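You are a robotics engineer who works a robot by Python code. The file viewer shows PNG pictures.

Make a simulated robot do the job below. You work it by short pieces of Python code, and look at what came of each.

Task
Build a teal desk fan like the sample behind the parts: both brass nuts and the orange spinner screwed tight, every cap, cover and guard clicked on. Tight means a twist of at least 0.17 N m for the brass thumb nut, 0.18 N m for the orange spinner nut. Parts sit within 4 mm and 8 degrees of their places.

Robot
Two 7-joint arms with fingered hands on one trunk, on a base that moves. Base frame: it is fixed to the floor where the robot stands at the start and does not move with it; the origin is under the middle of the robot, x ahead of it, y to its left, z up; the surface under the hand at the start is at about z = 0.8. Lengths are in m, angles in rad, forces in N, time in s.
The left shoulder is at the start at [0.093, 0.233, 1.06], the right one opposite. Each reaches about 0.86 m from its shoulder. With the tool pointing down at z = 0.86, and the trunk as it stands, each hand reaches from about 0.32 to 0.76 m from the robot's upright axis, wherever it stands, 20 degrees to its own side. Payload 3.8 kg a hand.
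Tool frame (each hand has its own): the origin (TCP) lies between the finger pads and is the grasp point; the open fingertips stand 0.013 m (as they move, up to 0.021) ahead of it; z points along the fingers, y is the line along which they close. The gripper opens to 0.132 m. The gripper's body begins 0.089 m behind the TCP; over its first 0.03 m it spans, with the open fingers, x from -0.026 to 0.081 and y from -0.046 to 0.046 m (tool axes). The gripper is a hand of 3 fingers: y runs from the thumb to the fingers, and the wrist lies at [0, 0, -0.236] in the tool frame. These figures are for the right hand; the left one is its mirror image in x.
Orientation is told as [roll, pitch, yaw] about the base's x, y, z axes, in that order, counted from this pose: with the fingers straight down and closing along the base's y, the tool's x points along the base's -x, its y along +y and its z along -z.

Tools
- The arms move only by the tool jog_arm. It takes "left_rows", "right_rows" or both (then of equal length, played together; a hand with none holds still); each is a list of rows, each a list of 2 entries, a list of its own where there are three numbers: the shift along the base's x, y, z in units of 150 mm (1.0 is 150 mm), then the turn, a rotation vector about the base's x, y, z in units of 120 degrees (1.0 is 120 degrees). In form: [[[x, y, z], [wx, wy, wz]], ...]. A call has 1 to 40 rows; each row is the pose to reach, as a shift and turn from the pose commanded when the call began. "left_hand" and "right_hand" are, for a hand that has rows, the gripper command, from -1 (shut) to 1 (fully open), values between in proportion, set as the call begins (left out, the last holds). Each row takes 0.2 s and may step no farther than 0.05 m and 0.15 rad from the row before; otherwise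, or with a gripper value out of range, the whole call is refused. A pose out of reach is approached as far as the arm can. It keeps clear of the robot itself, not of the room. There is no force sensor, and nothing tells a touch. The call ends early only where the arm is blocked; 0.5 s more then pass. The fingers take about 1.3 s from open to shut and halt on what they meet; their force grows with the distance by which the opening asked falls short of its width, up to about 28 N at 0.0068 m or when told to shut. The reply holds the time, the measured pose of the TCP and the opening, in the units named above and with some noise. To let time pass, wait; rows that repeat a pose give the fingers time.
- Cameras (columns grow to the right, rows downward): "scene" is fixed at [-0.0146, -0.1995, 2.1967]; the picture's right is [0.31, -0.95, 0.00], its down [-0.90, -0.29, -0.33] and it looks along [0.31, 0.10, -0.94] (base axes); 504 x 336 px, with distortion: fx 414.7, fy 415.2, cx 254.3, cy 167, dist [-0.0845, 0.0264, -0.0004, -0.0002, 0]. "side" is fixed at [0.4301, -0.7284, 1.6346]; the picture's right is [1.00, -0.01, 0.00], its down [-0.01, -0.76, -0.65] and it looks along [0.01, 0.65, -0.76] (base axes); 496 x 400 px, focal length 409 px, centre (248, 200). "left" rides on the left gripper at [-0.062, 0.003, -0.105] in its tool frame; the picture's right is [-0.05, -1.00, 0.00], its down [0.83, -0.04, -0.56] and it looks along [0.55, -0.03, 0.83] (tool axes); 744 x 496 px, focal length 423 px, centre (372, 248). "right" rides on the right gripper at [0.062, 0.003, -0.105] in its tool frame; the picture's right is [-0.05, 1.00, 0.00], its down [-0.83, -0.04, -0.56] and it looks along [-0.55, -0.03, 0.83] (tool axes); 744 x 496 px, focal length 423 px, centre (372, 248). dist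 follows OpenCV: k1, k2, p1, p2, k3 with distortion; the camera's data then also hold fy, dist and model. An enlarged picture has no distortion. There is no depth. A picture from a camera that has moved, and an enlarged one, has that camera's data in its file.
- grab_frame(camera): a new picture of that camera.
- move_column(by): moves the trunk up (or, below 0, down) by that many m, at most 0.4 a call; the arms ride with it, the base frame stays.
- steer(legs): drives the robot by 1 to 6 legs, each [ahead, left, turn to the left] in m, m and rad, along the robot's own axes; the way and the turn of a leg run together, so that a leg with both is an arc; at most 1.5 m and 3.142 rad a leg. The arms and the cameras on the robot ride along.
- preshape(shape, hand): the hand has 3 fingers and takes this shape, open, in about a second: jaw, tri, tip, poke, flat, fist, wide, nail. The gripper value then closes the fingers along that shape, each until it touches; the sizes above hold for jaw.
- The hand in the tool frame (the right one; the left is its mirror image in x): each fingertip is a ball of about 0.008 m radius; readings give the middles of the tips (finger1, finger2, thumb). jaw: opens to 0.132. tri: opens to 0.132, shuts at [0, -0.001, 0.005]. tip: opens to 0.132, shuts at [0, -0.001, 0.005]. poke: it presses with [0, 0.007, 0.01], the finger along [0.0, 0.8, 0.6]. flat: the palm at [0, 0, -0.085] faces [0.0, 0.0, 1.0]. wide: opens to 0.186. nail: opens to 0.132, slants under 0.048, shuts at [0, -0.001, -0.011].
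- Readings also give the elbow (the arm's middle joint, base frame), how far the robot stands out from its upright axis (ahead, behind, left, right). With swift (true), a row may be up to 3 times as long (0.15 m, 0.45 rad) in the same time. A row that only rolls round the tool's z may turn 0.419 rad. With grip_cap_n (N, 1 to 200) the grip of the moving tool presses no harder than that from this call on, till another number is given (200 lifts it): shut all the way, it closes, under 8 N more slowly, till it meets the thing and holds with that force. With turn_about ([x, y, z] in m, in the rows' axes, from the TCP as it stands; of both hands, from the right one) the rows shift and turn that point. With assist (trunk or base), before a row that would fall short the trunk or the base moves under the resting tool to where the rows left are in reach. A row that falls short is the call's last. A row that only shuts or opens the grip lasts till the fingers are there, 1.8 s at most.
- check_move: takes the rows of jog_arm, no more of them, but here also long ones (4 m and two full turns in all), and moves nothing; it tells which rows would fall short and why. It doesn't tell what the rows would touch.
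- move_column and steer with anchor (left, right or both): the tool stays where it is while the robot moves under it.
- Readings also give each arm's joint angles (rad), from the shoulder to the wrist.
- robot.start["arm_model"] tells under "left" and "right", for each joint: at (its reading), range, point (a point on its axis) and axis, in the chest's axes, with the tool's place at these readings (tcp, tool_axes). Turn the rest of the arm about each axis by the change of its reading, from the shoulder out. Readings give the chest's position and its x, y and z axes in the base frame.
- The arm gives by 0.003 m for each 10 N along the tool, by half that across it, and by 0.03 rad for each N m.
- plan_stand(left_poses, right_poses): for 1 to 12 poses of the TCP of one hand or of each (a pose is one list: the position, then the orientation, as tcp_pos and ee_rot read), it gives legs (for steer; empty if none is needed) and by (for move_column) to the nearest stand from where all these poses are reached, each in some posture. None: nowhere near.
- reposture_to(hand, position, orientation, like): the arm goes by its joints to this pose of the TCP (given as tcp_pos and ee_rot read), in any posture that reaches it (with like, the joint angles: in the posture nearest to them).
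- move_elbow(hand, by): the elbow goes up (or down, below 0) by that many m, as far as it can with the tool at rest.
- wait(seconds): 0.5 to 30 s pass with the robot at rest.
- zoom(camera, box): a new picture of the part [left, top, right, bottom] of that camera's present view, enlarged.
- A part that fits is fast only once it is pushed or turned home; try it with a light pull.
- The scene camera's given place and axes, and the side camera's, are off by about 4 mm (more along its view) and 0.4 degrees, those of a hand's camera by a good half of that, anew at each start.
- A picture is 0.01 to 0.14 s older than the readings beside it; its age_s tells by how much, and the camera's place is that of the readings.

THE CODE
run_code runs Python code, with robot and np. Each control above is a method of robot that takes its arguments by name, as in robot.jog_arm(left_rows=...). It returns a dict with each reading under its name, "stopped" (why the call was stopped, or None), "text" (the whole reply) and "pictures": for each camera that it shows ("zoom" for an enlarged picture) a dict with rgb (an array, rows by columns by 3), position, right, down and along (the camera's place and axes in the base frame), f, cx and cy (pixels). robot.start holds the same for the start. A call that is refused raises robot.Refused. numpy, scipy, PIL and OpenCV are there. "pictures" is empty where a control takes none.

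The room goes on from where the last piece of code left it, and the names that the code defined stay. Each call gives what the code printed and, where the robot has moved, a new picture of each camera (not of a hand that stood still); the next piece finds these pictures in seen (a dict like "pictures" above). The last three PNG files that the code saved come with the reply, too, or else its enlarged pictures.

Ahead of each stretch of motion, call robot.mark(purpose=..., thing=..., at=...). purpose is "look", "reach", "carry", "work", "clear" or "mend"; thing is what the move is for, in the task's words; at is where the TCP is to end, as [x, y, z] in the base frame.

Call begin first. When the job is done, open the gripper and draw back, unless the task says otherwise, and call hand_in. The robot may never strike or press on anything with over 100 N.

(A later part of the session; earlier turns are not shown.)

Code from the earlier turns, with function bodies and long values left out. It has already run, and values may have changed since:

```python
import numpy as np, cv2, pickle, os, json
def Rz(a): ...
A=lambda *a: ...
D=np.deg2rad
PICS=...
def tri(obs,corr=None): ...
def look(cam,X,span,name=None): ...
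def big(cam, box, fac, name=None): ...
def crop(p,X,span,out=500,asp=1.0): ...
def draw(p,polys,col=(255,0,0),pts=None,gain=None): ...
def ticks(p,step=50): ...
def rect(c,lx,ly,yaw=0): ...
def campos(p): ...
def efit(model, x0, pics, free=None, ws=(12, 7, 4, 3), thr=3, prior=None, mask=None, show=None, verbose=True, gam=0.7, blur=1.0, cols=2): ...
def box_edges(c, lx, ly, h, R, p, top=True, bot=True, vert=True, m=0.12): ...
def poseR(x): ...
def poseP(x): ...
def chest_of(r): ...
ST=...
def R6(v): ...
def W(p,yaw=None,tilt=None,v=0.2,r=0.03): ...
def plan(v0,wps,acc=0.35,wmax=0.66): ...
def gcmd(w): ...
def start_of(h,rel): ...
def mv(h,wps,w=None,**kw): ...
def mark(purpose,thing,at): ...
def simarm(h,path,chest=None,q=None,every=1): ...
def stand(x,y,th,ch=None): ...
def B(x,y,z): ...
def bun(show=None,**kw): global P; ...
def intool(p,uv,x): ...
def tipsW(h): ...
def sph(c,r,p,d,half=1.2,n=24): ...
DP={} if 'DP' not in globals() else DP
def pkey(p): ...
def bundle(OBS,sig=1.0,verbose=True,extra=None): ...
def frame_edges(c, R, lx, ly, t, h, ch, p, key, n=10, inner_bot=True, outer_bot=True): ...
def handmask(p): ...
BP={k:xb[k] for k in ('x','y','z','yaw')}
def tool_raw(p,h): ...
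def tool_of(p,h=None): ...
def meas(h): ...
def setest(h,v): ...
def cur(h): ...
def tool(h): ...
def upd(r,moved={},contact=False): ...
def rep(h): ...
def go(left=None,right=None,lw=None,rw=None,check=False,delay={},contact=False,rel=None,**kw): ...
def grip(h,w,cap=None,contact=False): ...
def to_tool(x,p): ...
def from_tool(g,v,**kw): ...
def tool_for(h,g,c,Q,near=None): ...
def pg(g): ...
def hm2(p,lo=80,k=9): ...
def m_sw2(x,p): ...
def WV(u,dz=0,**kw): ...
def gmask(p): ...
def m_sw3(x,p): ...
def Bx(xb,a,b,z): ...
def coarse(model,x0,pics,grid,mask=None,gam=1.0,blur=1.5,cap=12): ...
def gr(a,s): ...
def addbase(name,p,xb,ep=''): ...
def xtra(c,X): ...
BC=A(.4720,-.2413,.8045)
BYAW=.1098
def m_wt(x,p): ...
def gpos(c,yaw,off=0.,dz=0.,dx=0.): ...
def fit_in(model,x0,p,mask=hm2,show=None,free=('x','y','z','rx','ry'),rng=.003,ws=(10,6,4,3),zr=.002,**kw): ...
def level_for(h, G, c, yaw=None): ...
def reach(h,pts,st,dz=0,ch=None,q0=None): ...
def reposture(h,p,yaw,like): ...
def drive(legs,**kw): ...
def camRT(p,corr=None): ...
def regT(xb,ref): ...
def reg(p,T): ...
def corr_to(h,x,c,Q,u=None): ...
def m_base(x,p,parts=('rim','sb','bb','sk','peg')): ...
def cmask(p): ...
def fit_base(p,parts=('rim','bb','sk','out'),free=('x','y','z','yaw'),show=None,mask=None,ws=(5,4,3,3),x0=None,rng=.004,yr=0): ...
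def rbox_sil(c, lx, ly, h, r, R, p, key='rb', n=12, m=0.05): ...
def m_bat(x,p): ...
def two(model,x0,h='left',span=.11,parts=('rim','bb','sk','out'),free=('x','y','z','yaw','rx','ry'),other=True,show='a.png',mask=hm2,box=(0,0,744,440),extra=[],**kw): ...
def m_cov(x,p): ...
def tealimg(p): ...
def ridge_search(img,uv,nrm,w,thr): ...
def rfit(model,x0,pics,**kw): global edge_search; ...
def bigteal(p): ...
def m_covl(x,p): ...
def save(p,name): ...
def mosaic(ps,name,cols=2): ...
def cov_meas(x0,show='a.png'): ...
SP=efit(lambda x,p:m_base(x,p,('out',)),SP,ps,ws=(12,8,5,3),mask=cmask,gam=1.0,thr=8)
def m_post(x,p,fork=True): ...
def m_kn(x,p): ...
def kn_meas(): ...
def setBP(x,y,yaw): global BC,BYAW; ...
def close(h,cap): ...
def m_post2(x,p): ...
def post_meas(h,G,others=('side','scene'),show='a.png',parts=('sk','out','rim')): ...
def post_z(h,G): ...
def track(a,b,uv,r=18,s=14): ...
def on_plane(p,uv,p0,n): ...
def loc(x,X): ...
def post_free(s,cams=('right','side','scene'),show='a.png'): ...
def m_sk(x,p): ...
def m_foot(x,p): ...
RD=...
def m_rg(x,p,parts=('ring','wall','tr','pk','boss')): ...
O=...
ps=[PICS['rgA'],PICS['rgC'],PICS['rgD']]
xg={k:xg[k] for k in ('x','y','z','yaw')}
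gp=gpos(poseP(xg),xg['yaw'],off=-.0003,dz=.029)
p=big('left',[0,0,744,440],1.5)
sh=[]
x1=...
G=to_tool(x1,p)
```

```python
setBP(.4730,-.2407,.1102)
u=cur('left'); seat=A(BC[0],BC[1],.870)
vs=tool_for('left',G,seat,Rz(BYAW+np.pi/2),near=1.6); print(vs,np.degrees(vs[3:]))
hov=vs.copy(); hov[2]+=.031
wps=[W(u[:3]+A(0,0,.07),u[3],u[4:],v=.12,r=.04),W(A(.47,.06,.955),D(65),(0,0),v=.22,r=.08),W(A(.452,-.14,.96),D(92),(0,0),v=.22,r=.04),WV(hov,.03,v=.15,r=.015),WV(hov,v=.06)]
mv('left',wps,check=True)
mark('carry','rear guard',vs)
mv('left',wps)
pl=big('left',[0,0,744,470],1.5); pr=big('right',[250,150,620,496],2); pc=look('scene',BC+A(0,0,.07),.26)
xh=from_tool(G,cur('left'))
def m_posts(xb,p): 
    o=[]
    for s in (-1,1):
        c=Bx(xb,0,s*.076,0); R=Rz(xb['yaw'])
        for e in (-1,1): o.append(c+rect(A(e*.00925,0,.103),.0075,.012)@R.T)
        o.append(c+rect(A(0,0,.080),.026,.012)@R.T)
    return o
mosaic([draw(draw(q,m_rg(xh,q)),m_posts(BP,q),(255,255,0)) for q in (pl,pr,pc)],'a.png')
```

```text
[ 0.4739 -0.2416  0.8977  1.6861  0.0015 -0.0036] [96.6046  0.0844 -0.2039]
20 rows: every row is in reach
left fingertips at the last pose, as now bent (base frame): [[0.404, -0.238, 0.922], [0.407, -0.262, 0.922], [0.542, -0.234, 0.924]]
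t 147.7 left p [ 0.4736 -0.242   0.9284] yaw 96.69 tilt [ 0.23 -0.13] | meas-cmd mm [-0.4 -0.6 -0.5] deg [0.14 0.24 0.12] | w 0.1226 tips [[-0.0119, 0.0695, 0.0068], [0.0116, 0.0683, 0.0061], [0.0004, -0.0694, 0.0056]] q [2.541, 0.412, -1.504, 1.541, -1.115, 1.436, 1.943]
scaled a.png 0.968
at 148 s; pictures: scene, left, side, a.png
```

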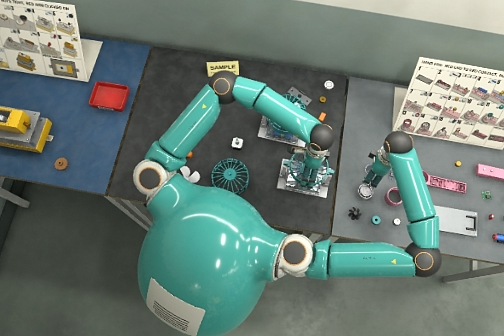

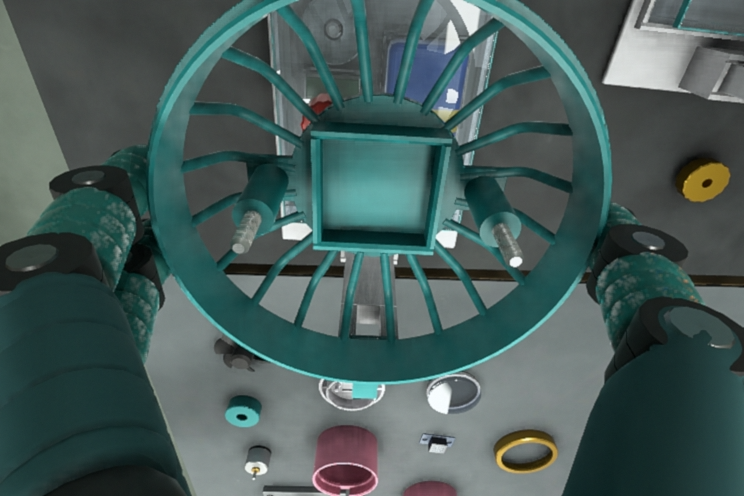

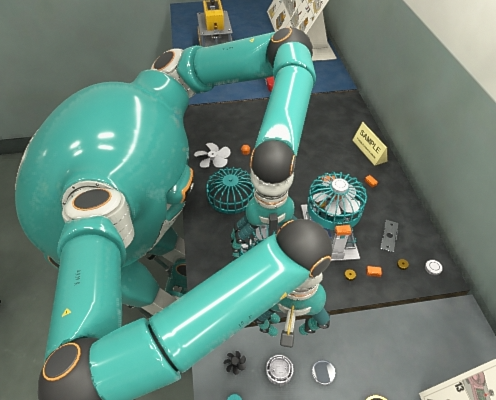

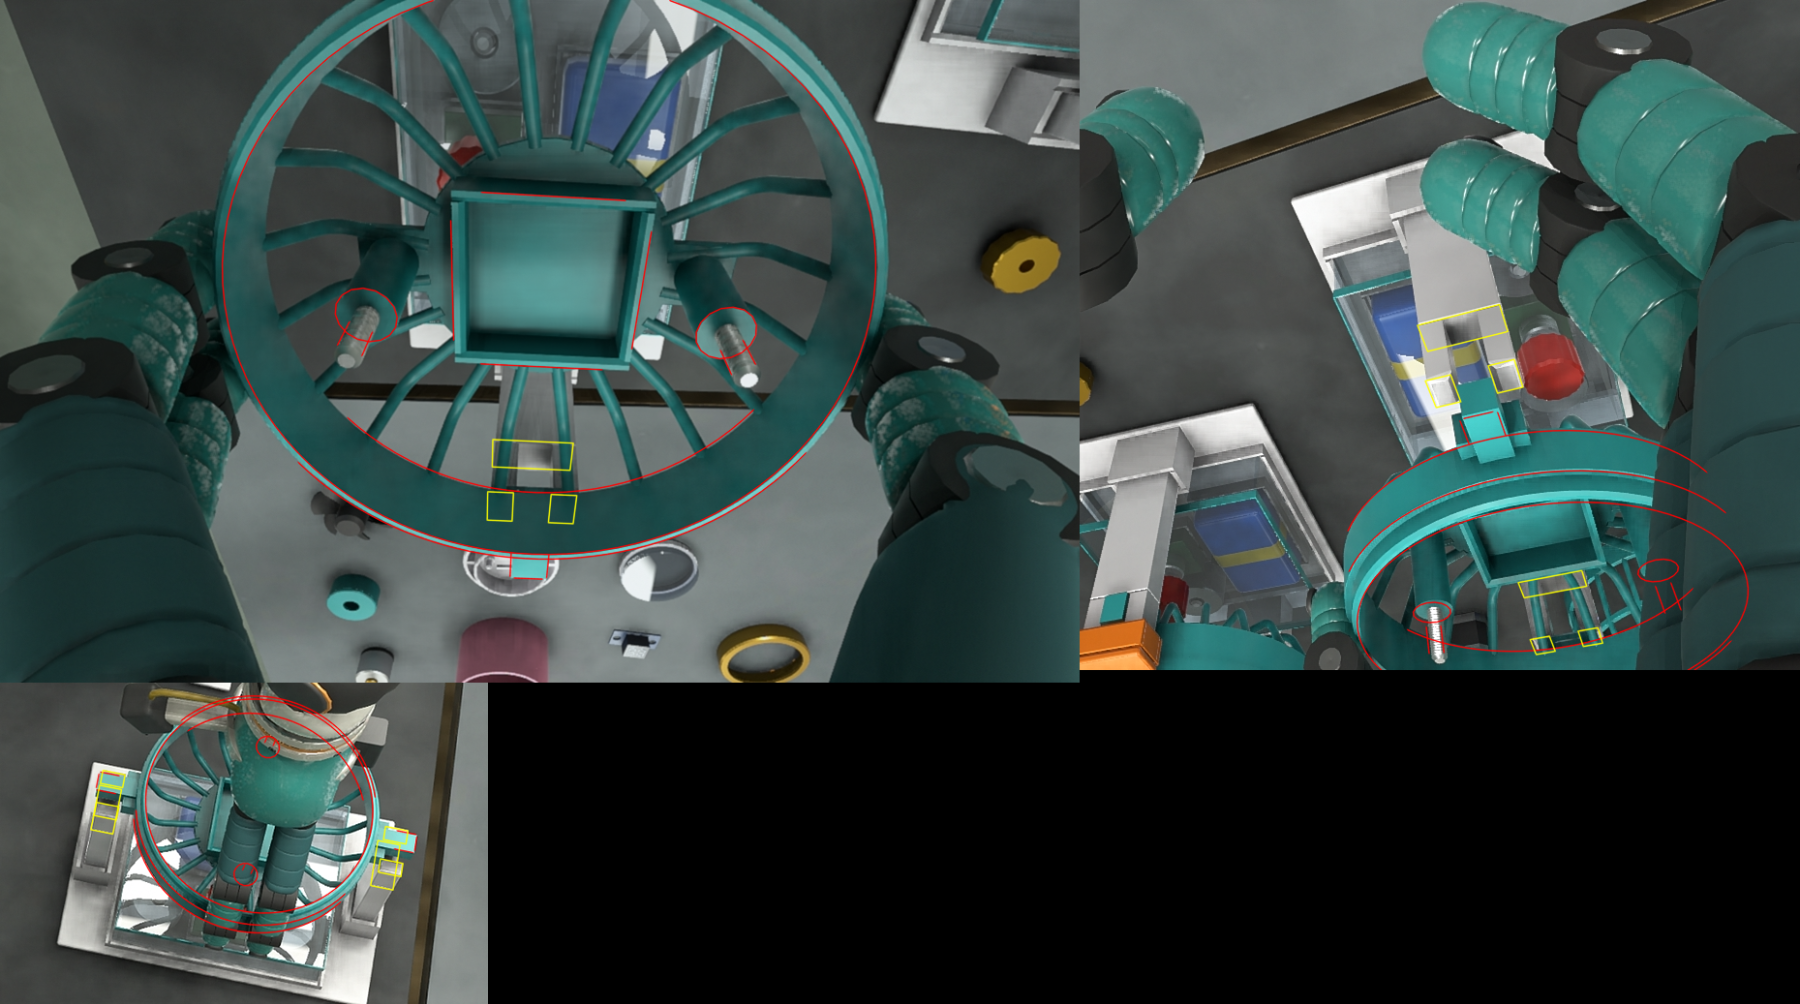

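```python
def m_trun(x,p):
    R=poseR(x); c=poseP(x); o=[]
    for s in (-1,1):
        T_=rect(A(s*.0735,0,RD['tz']),.021,.0102); o+=[c+T_@R.T, c+np.array([[s*.084,-.0051,RD['tz']],[s*.084,-.0051,RD['tz']-.011],[s*.084,.0051,RD['tz']-.011],[s*.084,.0051,RD['tz']]])@R.T]
    return o
Z_=[look('right',Bx(BP,0,-.076,.105),.07),look('right',Bx(BP,0,.076,.10),.07),look('scene',Bx(BP,0,-.076,.105),.07),look('scene',Bx(BP,0,.076,.105),.07)]
Z_[2]=crop(Z_[2],Bx(BP,0,-.076,.105),.07,744,.8); Z_[3]=crop(Z_[3],Bx(BP,0,.076,.105),.07,744,.8)
mosaic([draw(draw(q,m_trun(xh,q)),m_posts(BP,q),(255,255,0)) for q in Z_],'a.png'); mosaic([ticks(q) for q in Z_],'b.png')
```

```text
at 148 s; pictures: a.png, b.png
```

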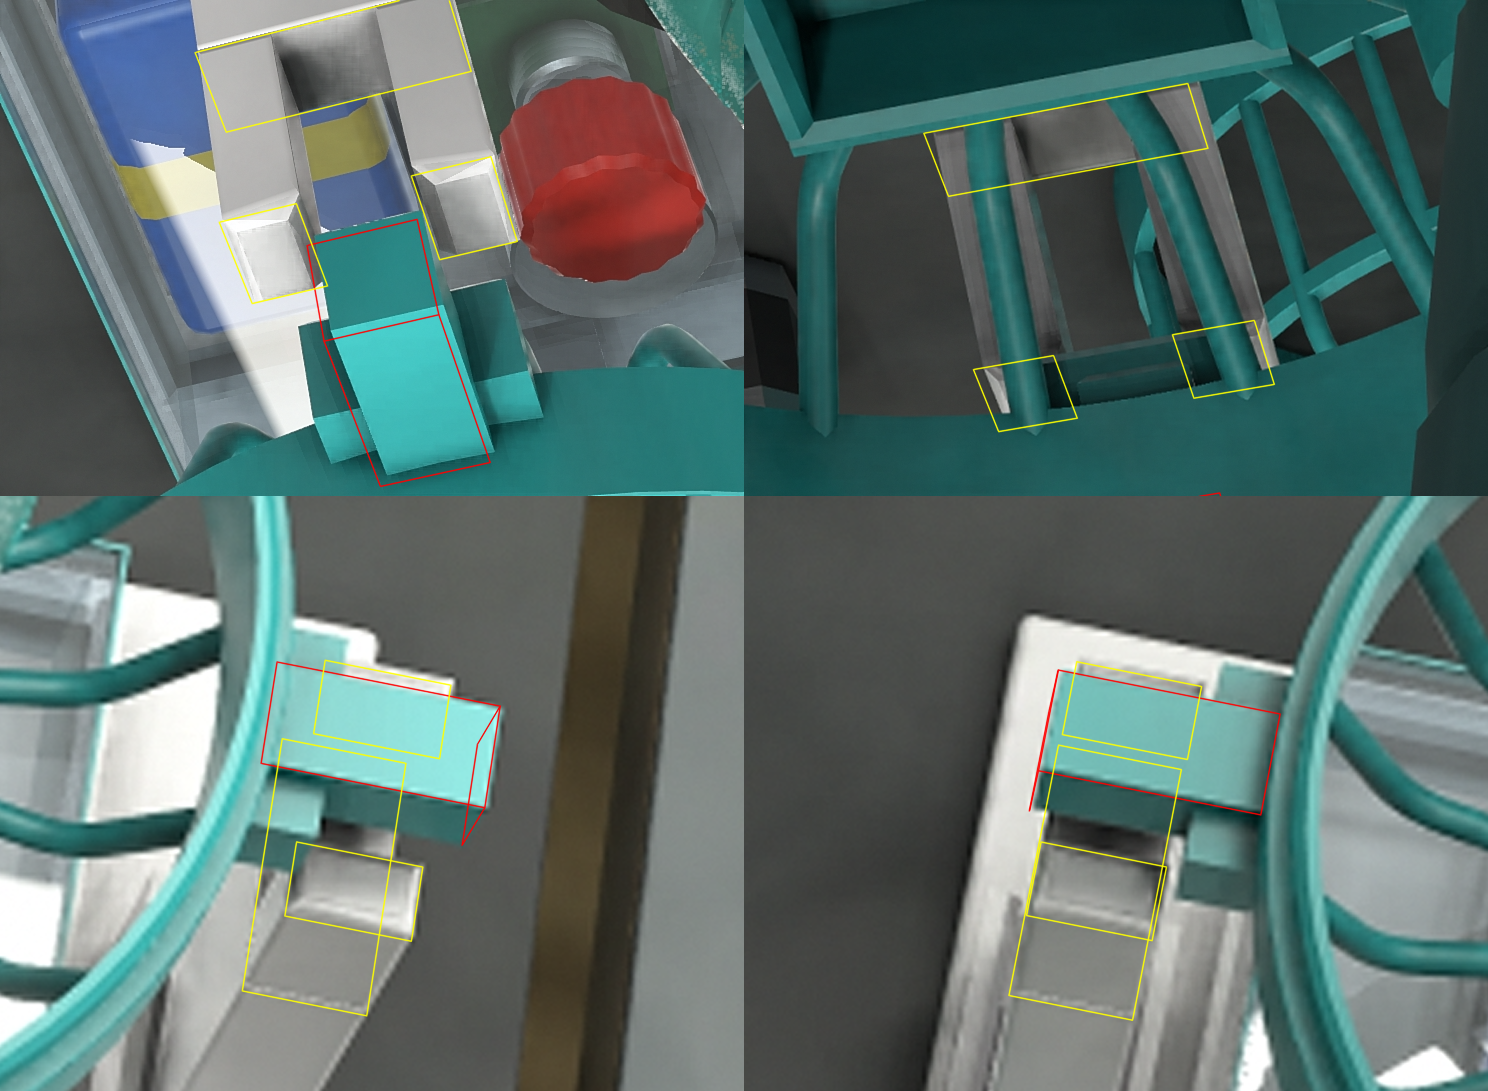

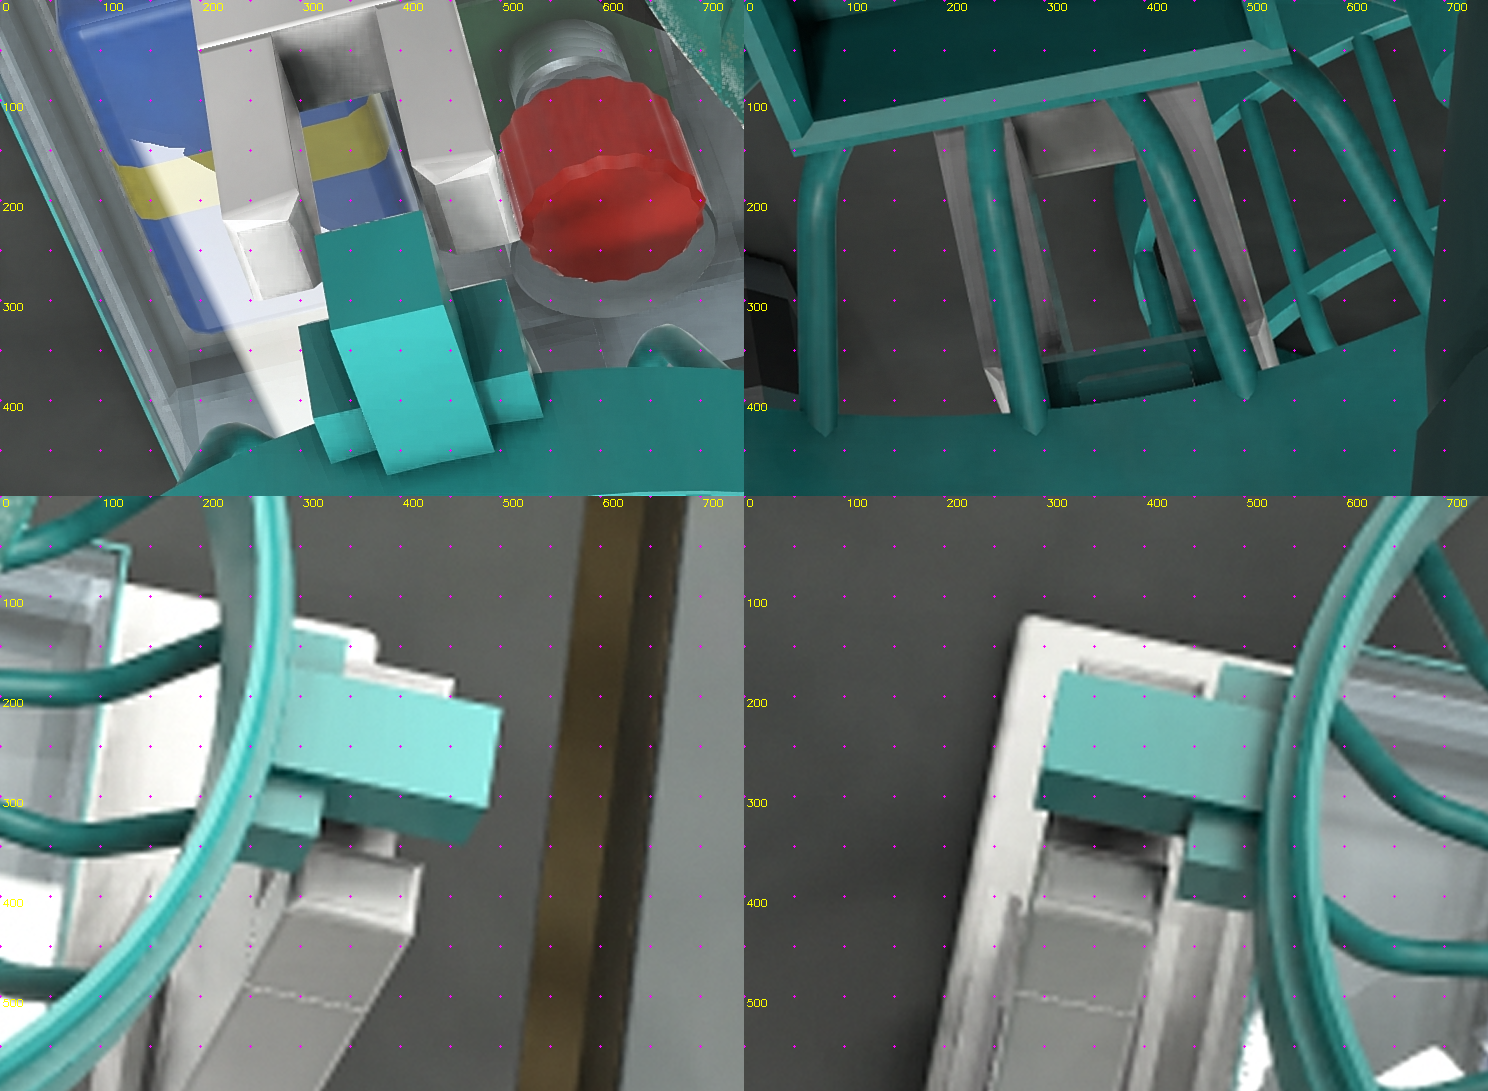

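```python
u=cur('left'); t1=u.copy(); t1[:3]+=A(.0007,.0003,0); t1[3]=vs[3]; t1[4:]=vs[4:]
vseat=t1.copy(); vseat[2]=.8975
mv('left',[WV(t1,-.005,v=.03,r=.002),WV(vseat,.012,v=.025)])
xh=from_tool(G,cur('left'))
Z_=[look('right',Bx(BP,0,-.076,.10),.08),crop(look('scene',Bx(BP,0,0,.10),.2),Bx(BP,0,0,.1),.2,1000,.5)]
mosaic([draw(q,m_trun(xh,q)) for q in Z_],'a.png')
```

```text
t 149.1 left p [ 0.4744 -0.2417  0.9093] yaw 96.64 tilt [ 0.15 -0.18] | meas-cmd mm [ 0.6 -0.3 -0.8] deg [0.13 0.27 0.08] | w 0.1226 tips [[-0.0119, 0.0695, 0.0068], [0.0116, 0.0683, 0.0061], [0.0004, -0.0694, 0.0056]] q [2.515, 0.407, -1.524, 1.566, -1.143, 1.405, 1.957]
at 149 s; pictures: scene, left, side, a.png
```

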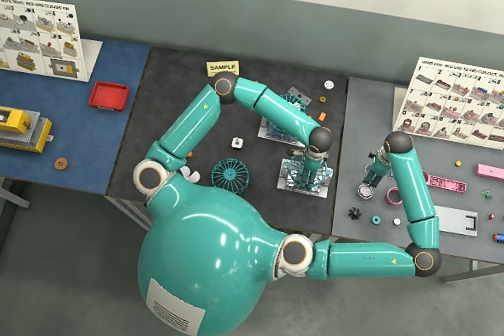

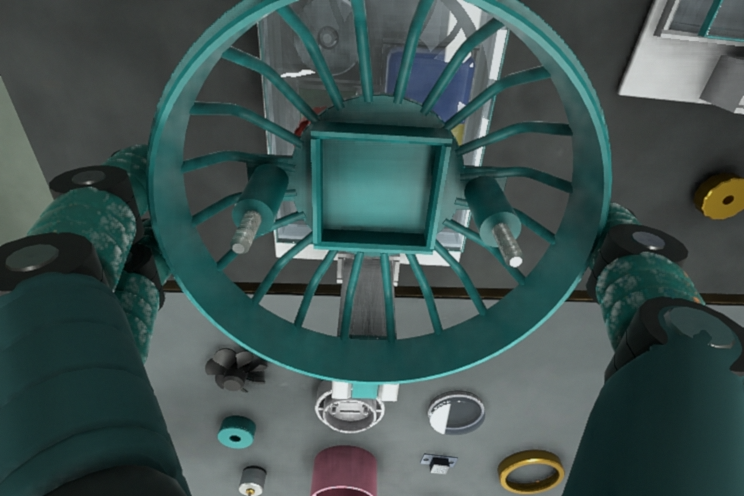

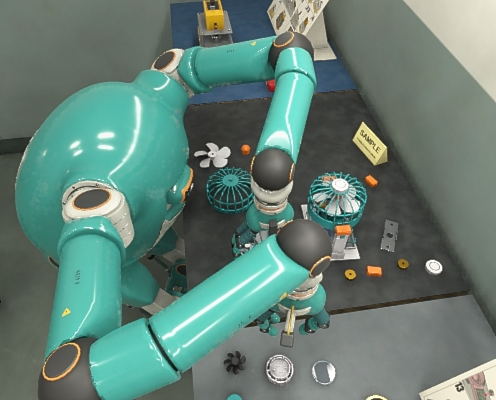

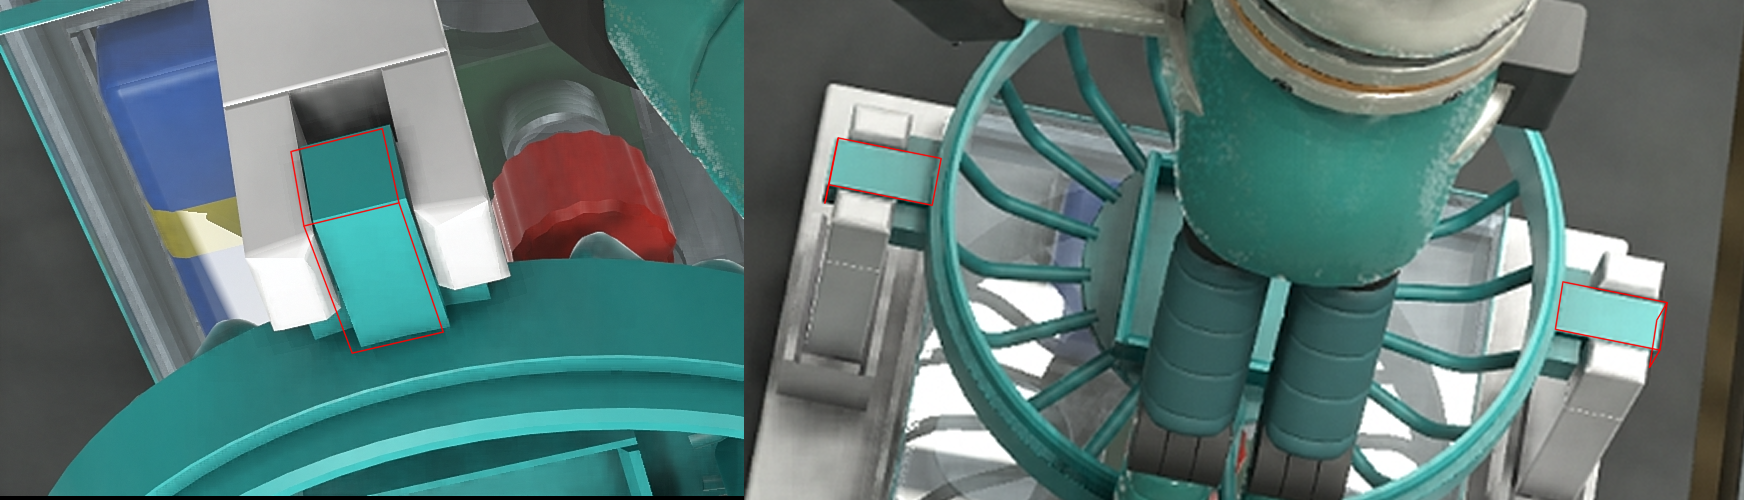

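```python
u=ST['cmd']['left'].copy(); vseat=u.copy(); vseat[2]=.8975
mark('work','rear guard',vseat)
mv('left',[WV(vseat,v=.03,r=.001),WV(vseat,-.005,v=.02)],contact='left')
p=big('left',[0,0,744,440],1.5); sh=[]
x1=efit(m_rg,from_tool(G,cur('left')),[p],ws=(14,8,5,3),show=sh); pg(to_tool(x1,p)); pg(G)
Z_=[look('right',Bx(BP,0,-.076,.09),.08),crop(look('scene',Bx(BP,0,0,.10),.2),Bx(BP,0,0,.1),.2,1000,.5)]
mosaic(Z_+sh,'a.png')
```

```text
t 150.1 left p [ 0.4734 -0.242   0.8982] yaw 96.67 tilt [ 0.01 -0.18] | meas-cmd mm [-1.1 -0.3  5.7] deg [ 0.03 -0.14  0.  ] | w 0.1225 tips [[-0.0119, 0.0695, 0.0068], [0.0116, 0.0683, 0.0061], [0.0004, -0.0694, 0.0056]] q [2.499, 0.401, -1.536, 1.574, -1.162, 1.384, 1.965]
{'x': 0.47271, 'y': -0.24102, 'z': 0.87122, 'yaw': 1.67932, 'rx': -0.00121, 'ry': -6e-05} med res 0.52 px, inl 0.84 n 292 sd [0.03 0.05 0.06 1.57 1.5  1.65]
in hand mm [-1.05  0.61 27.01] axis tilt deg [-0.06 -0.19] x-axis [-1.     -0.0078  0.001 ]
in hand mm [-0.97  0.84 27.71] axis tilt deg [-0.06 -0.21] x-axis [-1.     -0.0051  0.0011]
at 150 s; pictures: scene, left, side, a.png
```

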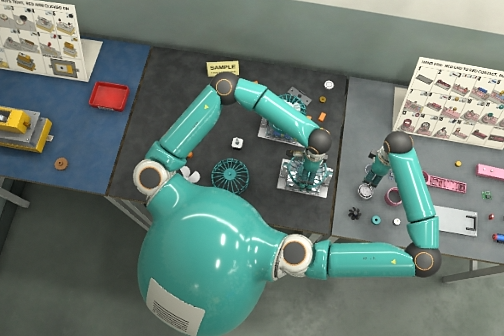

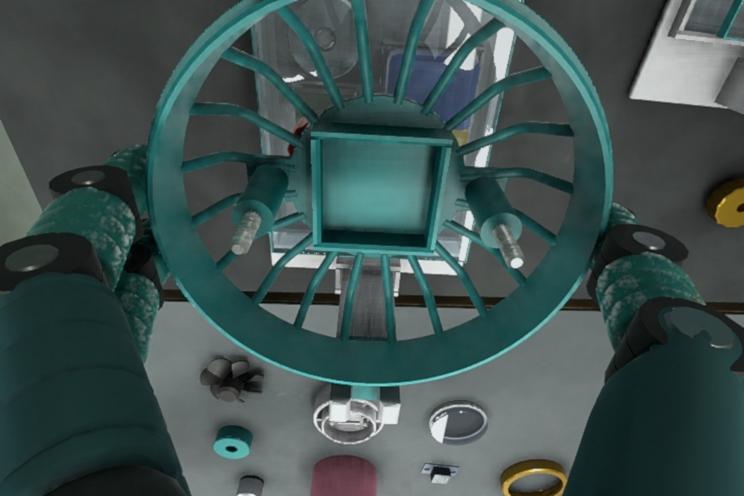

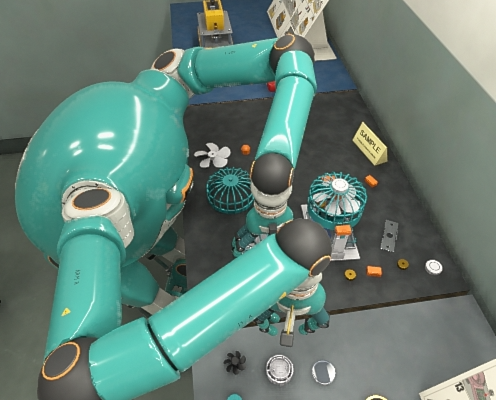

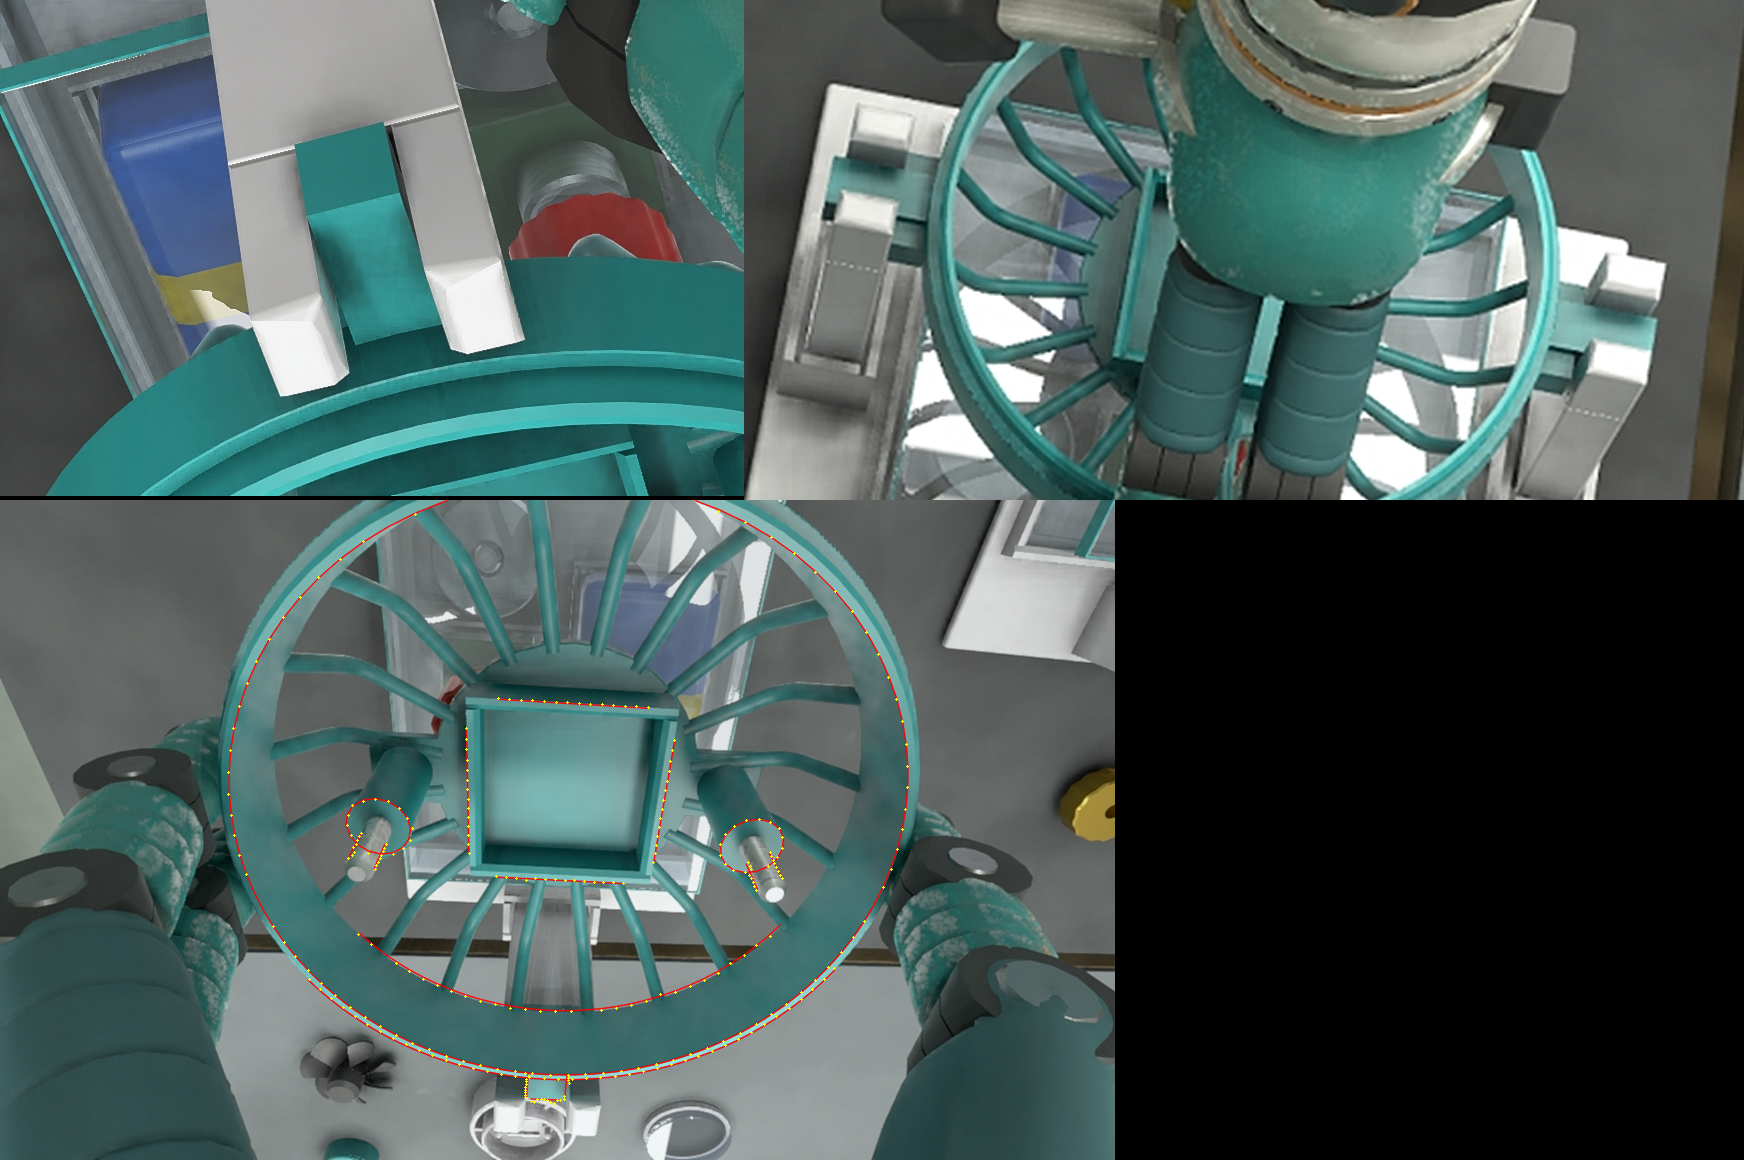

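```python
RG=dict(x=.4728,y=-.2409,z=.8705,yaw=BYAW+np.pi/2)
c1=A(.775,.046,.806); c2=A(.7235,-.240,.806)
Z_=[crop(look(cam,c,.07),c,.07,560,.8) for c in (c1,c2) for cam in ('side','scene')]
sc=Bx(SP,0,.076,.10)
Z_+=[crop(look('side',sc,.07),sc,.07,560,.8),crop(look('right',sc,.07),sc,.07,560,.8)]
for n,q in zip(['c1s','c1c','c2s','c2c'],Z_): PICS[n]=q
mosaic([ticks(q) for q in Z_],'a.png',3)
```

```text
at 150 s; pictures: a.png
```

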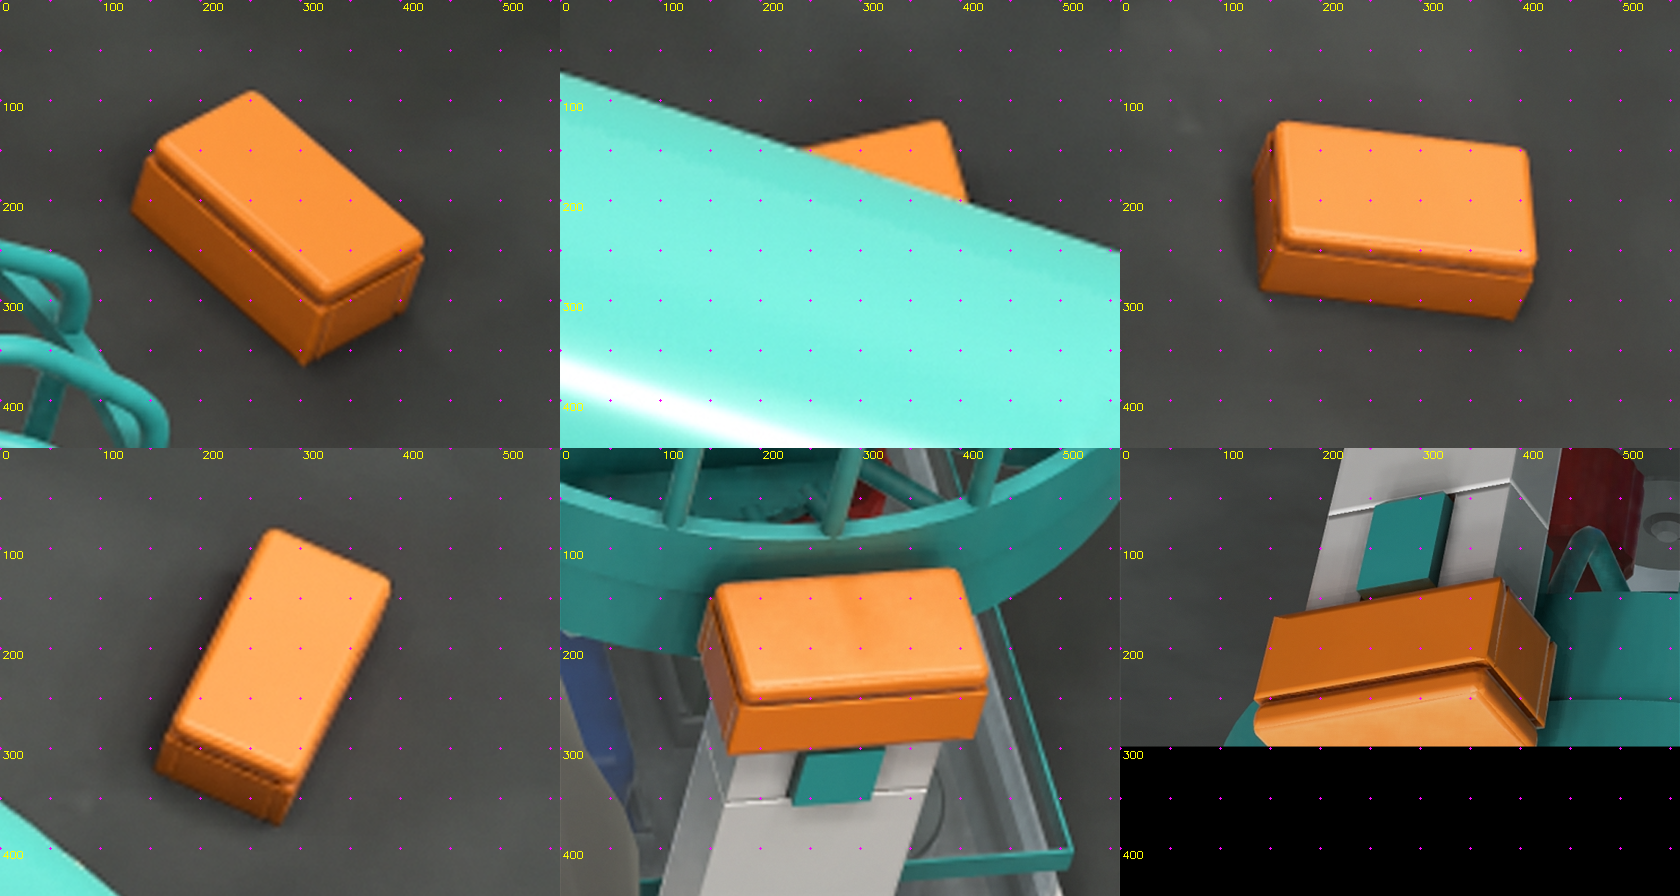

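```python
CD=dict(lx=.031,ly=.0175,hw=.010,h=.014,r=.0015)
def m_cap(x,p):
    R=poseR(x); c=poseP(x); g=lambda k:x.get(k,CD[k])
    o=box_edges(c+R[:,2]*g('hw'),g('lx'),g('ly'),g('hw'),R,p,top=False,key='cw')
    cp=R.T@(campos(p)-c); sil=rbox_sil(c+R[:,2]*g('h'),g('lx'),g('ly'),.004,g('r'),R,p,key='ct')
    keep=p['_vis'].setdefault('ck',[len(s)>5 and (R.T@(s.mean(0)-c))[2]>g('h')-.002 for s in sil])
    return o+[s for s,k in zip(sil,keep) if k]
sh=[]
xc2=fit_in(m_cap,dict(x=.7235,y=-.240,z=.8003,yaw=D(-5),lx=.031,ly=.0175,h=.014),[PICS['c2s'],PICS['c2c']],mask=None,free=('x','y','yaw','lx','ly','h'),zr=0,show=sh,ws=(14,8,5,3))
CD.update({k:float(xc2[k]) for k in ('lx','ly','h')})
xc1=fit_in(m_cap,dict(x=.775,y=.046,z=.8003,yaw=D(-55)),[PICS['c1s']],mask=None,free=('x','y','yaw'),zr=0,show=sh,ws=(14,8,5,3),rng=.005)
mosaic(sh,'a.png',3)
st=ST['r']['robot x, y, heading']; ch=chest_of(ST['r'])
for h,pts in (('left',[(.775,.046,.815,35),(.465,-.165,.93,96)]),('right',[(.7235,-.24,.815,85),(.7235,-.24,.88,85),(.481,-.316,.93,96),(.481,-.316,.90,96)])):
    simarm(h,[np.r_[p[:3],D(p[3]),0,0] for p in pts])
```

```text
{'x': 0.72269, 'y': -0.23952, 'z': 0.8003, 'yaw': -0.14597, 'lx': 0.03127, 'ly': 0.01744, 'h': 0.01315} med res 0.40 px, inl 0.96 n 114 sd [0.03 0.03 2.44 0.06 0.05 0.09]
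{'x': 0.77466, 'y': 0.04536, 'z': 0.8003, 'yaw': -1.00583} med res 0.59 px, inl 0.89 n 66 sd [0.04 0.06 4.79]
[0.775 0.046 0.815] 35 [ 2.09  1.01 -1.58  1.29 -1.36  1.41 -0.05] err 0.0000 0.000 [0.57 0.26 1.09]
[ 0.465 -0.165  0.93 ] 96 [ 2.49  0.64 -1.45  1.87 -1.15  1.43  2.04] err 0.0000 0.000 [0.55 0.12 1.2 ]
[ 0.724 -0.24   0.815] 85 [ 2.08  0.71 -1.44  1.11  1.69 -1.49 -2.41] err 0.0000 0.000 [ 0.47 -0.39  1.07]
[ 0.724 -0.24   0.88 ] 85 [ 2.18  0.73 -1.44  1.08  1.76 -1.59 -2.43] err 0.0000 0.000 [ 0.47 -0.39  1.11]
[ 0.481 -0.316  0.93 ] 96 [ 2.21  1.47 -1.33  2.19  1.94 -1.6  -2.22] err 0.0000 0.000 [ 0.3  -0.56  1.15]
[ 0.481 -0.316  0.9  ] 96 [ 2.16  1.47 -1.36  2.23  1.87 -1.53 -2.21] err 0.0000 0.000 [ 0.3  -0.56  1.14]
at 150 s; pictures: a.png
```

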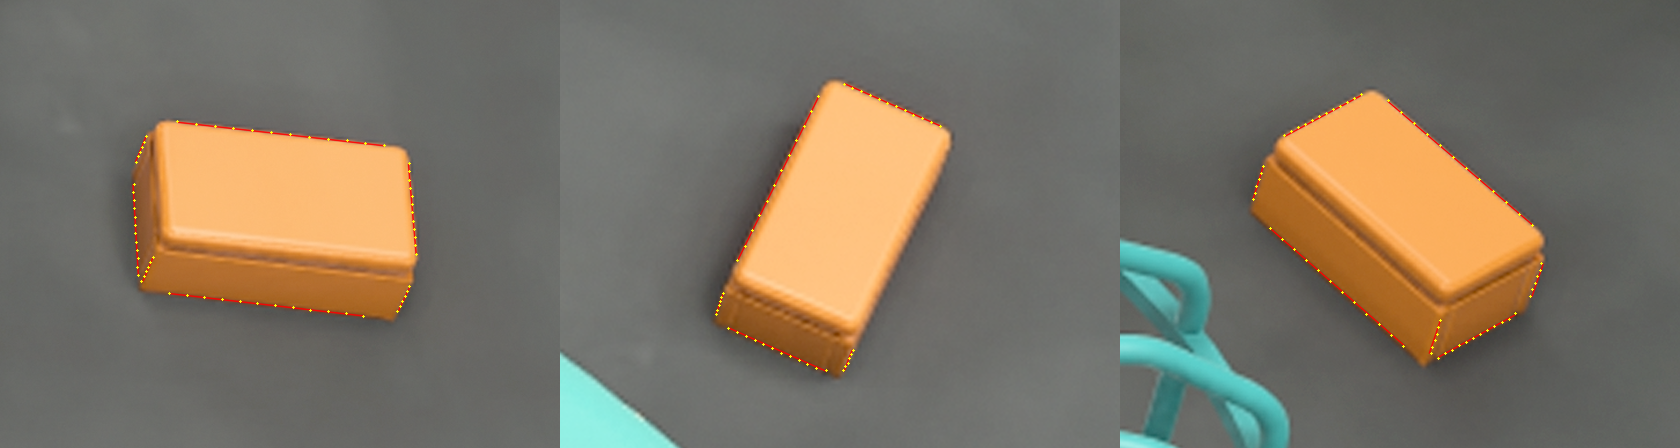

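```python
u=ST['cmd']['left'].copy(); u[2]+=.005
mark('clear','rear guard',u[:3]+A(0,0,.035))
mv('left',np.vstack([u,u,plan(u,[WV(u,.035,v=.12)])]),.132); ST['con']['left']=False
yl=xc1['yaw']+np.pi/2; yr_=xc2['yaw']+np.pi/2
h1=A(xc1['x'],xc1['y'],.865); h2=A(xc2['x'],xc2['y']-.012,.865)
wl=[W(u[:3]+A(0,.01,.06),u[3],(0,0),v=.15,r=.02),W(A(.475,.0,.955),D(65),(0,0),v=.24,r=.08),W(A(.68,.055,.93),D(38),(0,0),v=.24,r=.05),W(h1+A(0,0,.025),yl,(0,0),v=.2,r=.02),W(h1,yl,(0,0),v=.1)]
wr=[W(A(.66,-.33,.94),yr_,(0,0),v=.2,r=.06),W(h2+A(0,-.015,.02),yr_,(0,0),v=.15,r=.02),W(h2,yr_,(0,0),v=.08)]
go(left=wl,right=wr,check=True)
mark('reach','orange post caps',h1)
go(left=wl,right=wr,lw=.044,rw=.044)
```

```text
t 151.8 left p [ 0.4743 -0.242   0.9328] yaw 96.67 tilt [ 0.18 -0.16] | meas-cmd mm [-0.5 -0.7  0.8] deg [0.11 0.1  0.07] | w 0.1319 tips [[-0.0116, 0.0738, 0.0049], [0.0119, 0.0736, 0.0051], [0.0001, -0.0747, 0.0043]] q [2.543, 0.414, -1.496, 1.536, -1.112, 1.449, 1.939]
16 rows: every row is in reach
left fingertips at the last pose, as now bent (base frame): [[0.745, 0.115, 0.86], [0.725, 0.102, 0.86], [0.815, -0.018, 0.861]]
right fingertips at the last pose, as now bent (base frame): [[0.696, -0.259, 0.859], [0.699, -0.236, 0.859], [0.748, -0.255, 0.861]]
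t 155.4 left p [0.775  0.0459 0.8645] yaw 32.35 tilt [-0.06  0.02] | meas-cmd mm [ 0.5  1.  -0.8] deg [-0.04 -0.1   0.04] | w 0.0439 tips [[-0.0118, 0.0307, 0.0052], [0.0113, 0.029, 0.0048], [0.0, -0.0305, 0.0042]] q [2.093, 1.019, -1.438, 1.262, -1.391, 1.55, -0.105]
t 155.4 right p [ 0.7228 -0.2514  0.8652] yaw 81.63 tilt [-0.06  0.01] | meas-cmd mm [0.1 0.3 0.4] deg [-0.01 -0.09  0.02] | w 0.0432 tips [[0.0114, 0.0307, 0.0052], [-0.0122, 0.03, 0.0061], [0.0011, -0.031, 0.0037]] q [2.135, 0.745, -1.415, 1.096, 1.724, -1.576, -2.382]
at 155 s; pictures: scene, right, left, side
```

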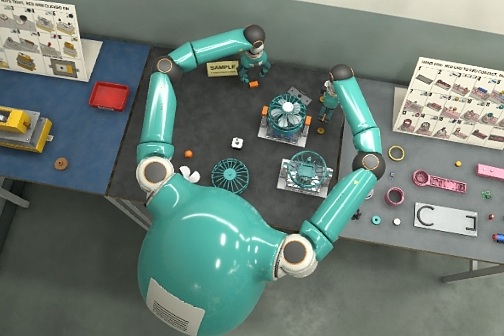

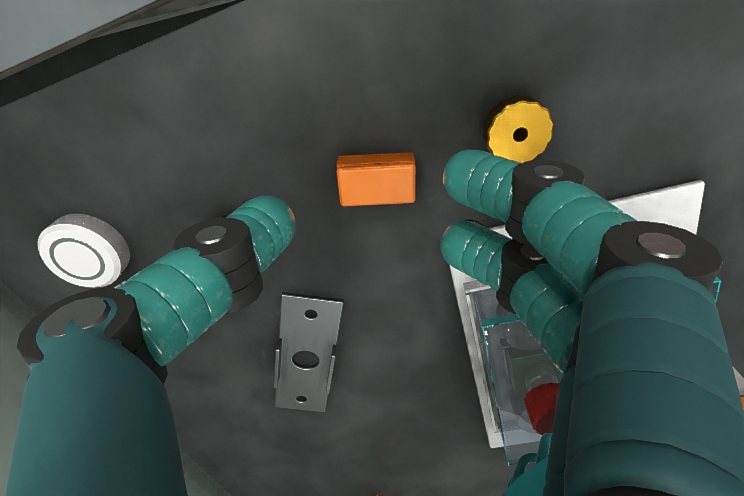

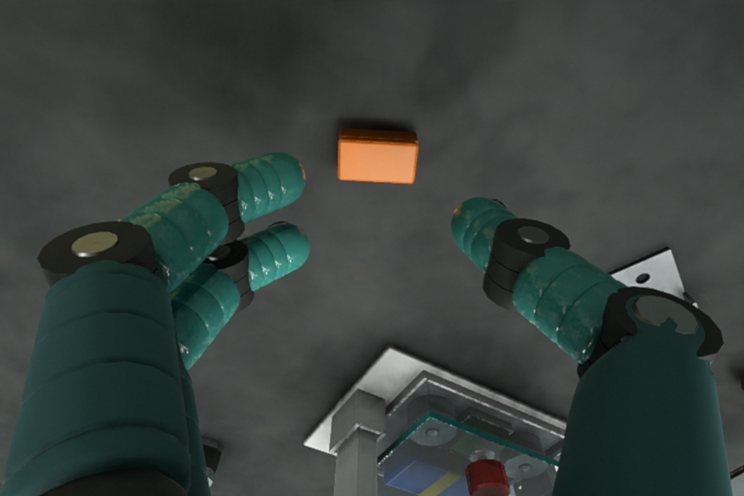

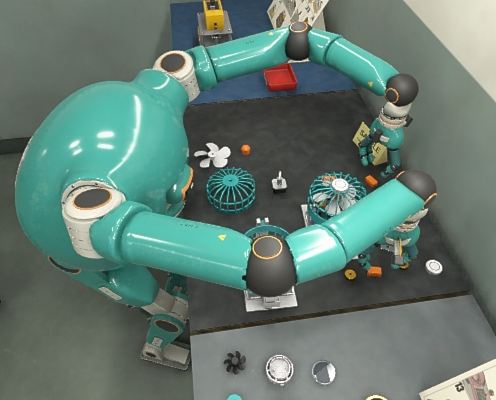

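```python
PICS['r_br']=look('right',A(.785,-.1345,.803),.12); PICS['r_n1']=look('right',A(.666,-.249,.808),.06); PICS['r_bd']=look('right',A(.865,-.229,.805),.07); PICS['scene_fan1']=look('scene',BC+A(0,0,.07),.26)
sh=[]
xc2=fit_in(m_cap,dict(x=xc2['x'],y=xc2['y'],z=.8003,yaw=xc2['yaw']),[look('right',poseP(xc2),.08)],mask=None,free=('x','y','yaw'),zr=0,show=sh,ws=(8,5,3))
xc1=fit_in(m_cap,xc1,[look('left',poseP(xc1),.08)],mask=None,free=('x','y','yaw'),zr=0,show=sh,ws=(8,5,3))
c=A(.67,-.23,.89)
PICS['g1']=crop(look('scene',c,.17),c,.17,744,.8); PICS['g2']=crop(look('side',c,.17),c,.17,744,.8)
mosaic(sh+[ticks(PICS['g1']),ticks(PICS['g2'])],'a.png')
```

```text
{'x': 0.72275, 'y': -0.23918, 'z': 0.8003, 'yaw': -0.14454} med res 0.15 px, inl 1.00 n 60 sd [0.02 0.03 2.67]
{'x': 0.77345, 'y': 0.04521, 'z': 0.8003, 'yaw': -1.00996} med res 0.21 px, inl 1.00 n 60 sd [0.03 0.03 3.01]
at 155 s; pictures: a.png
```

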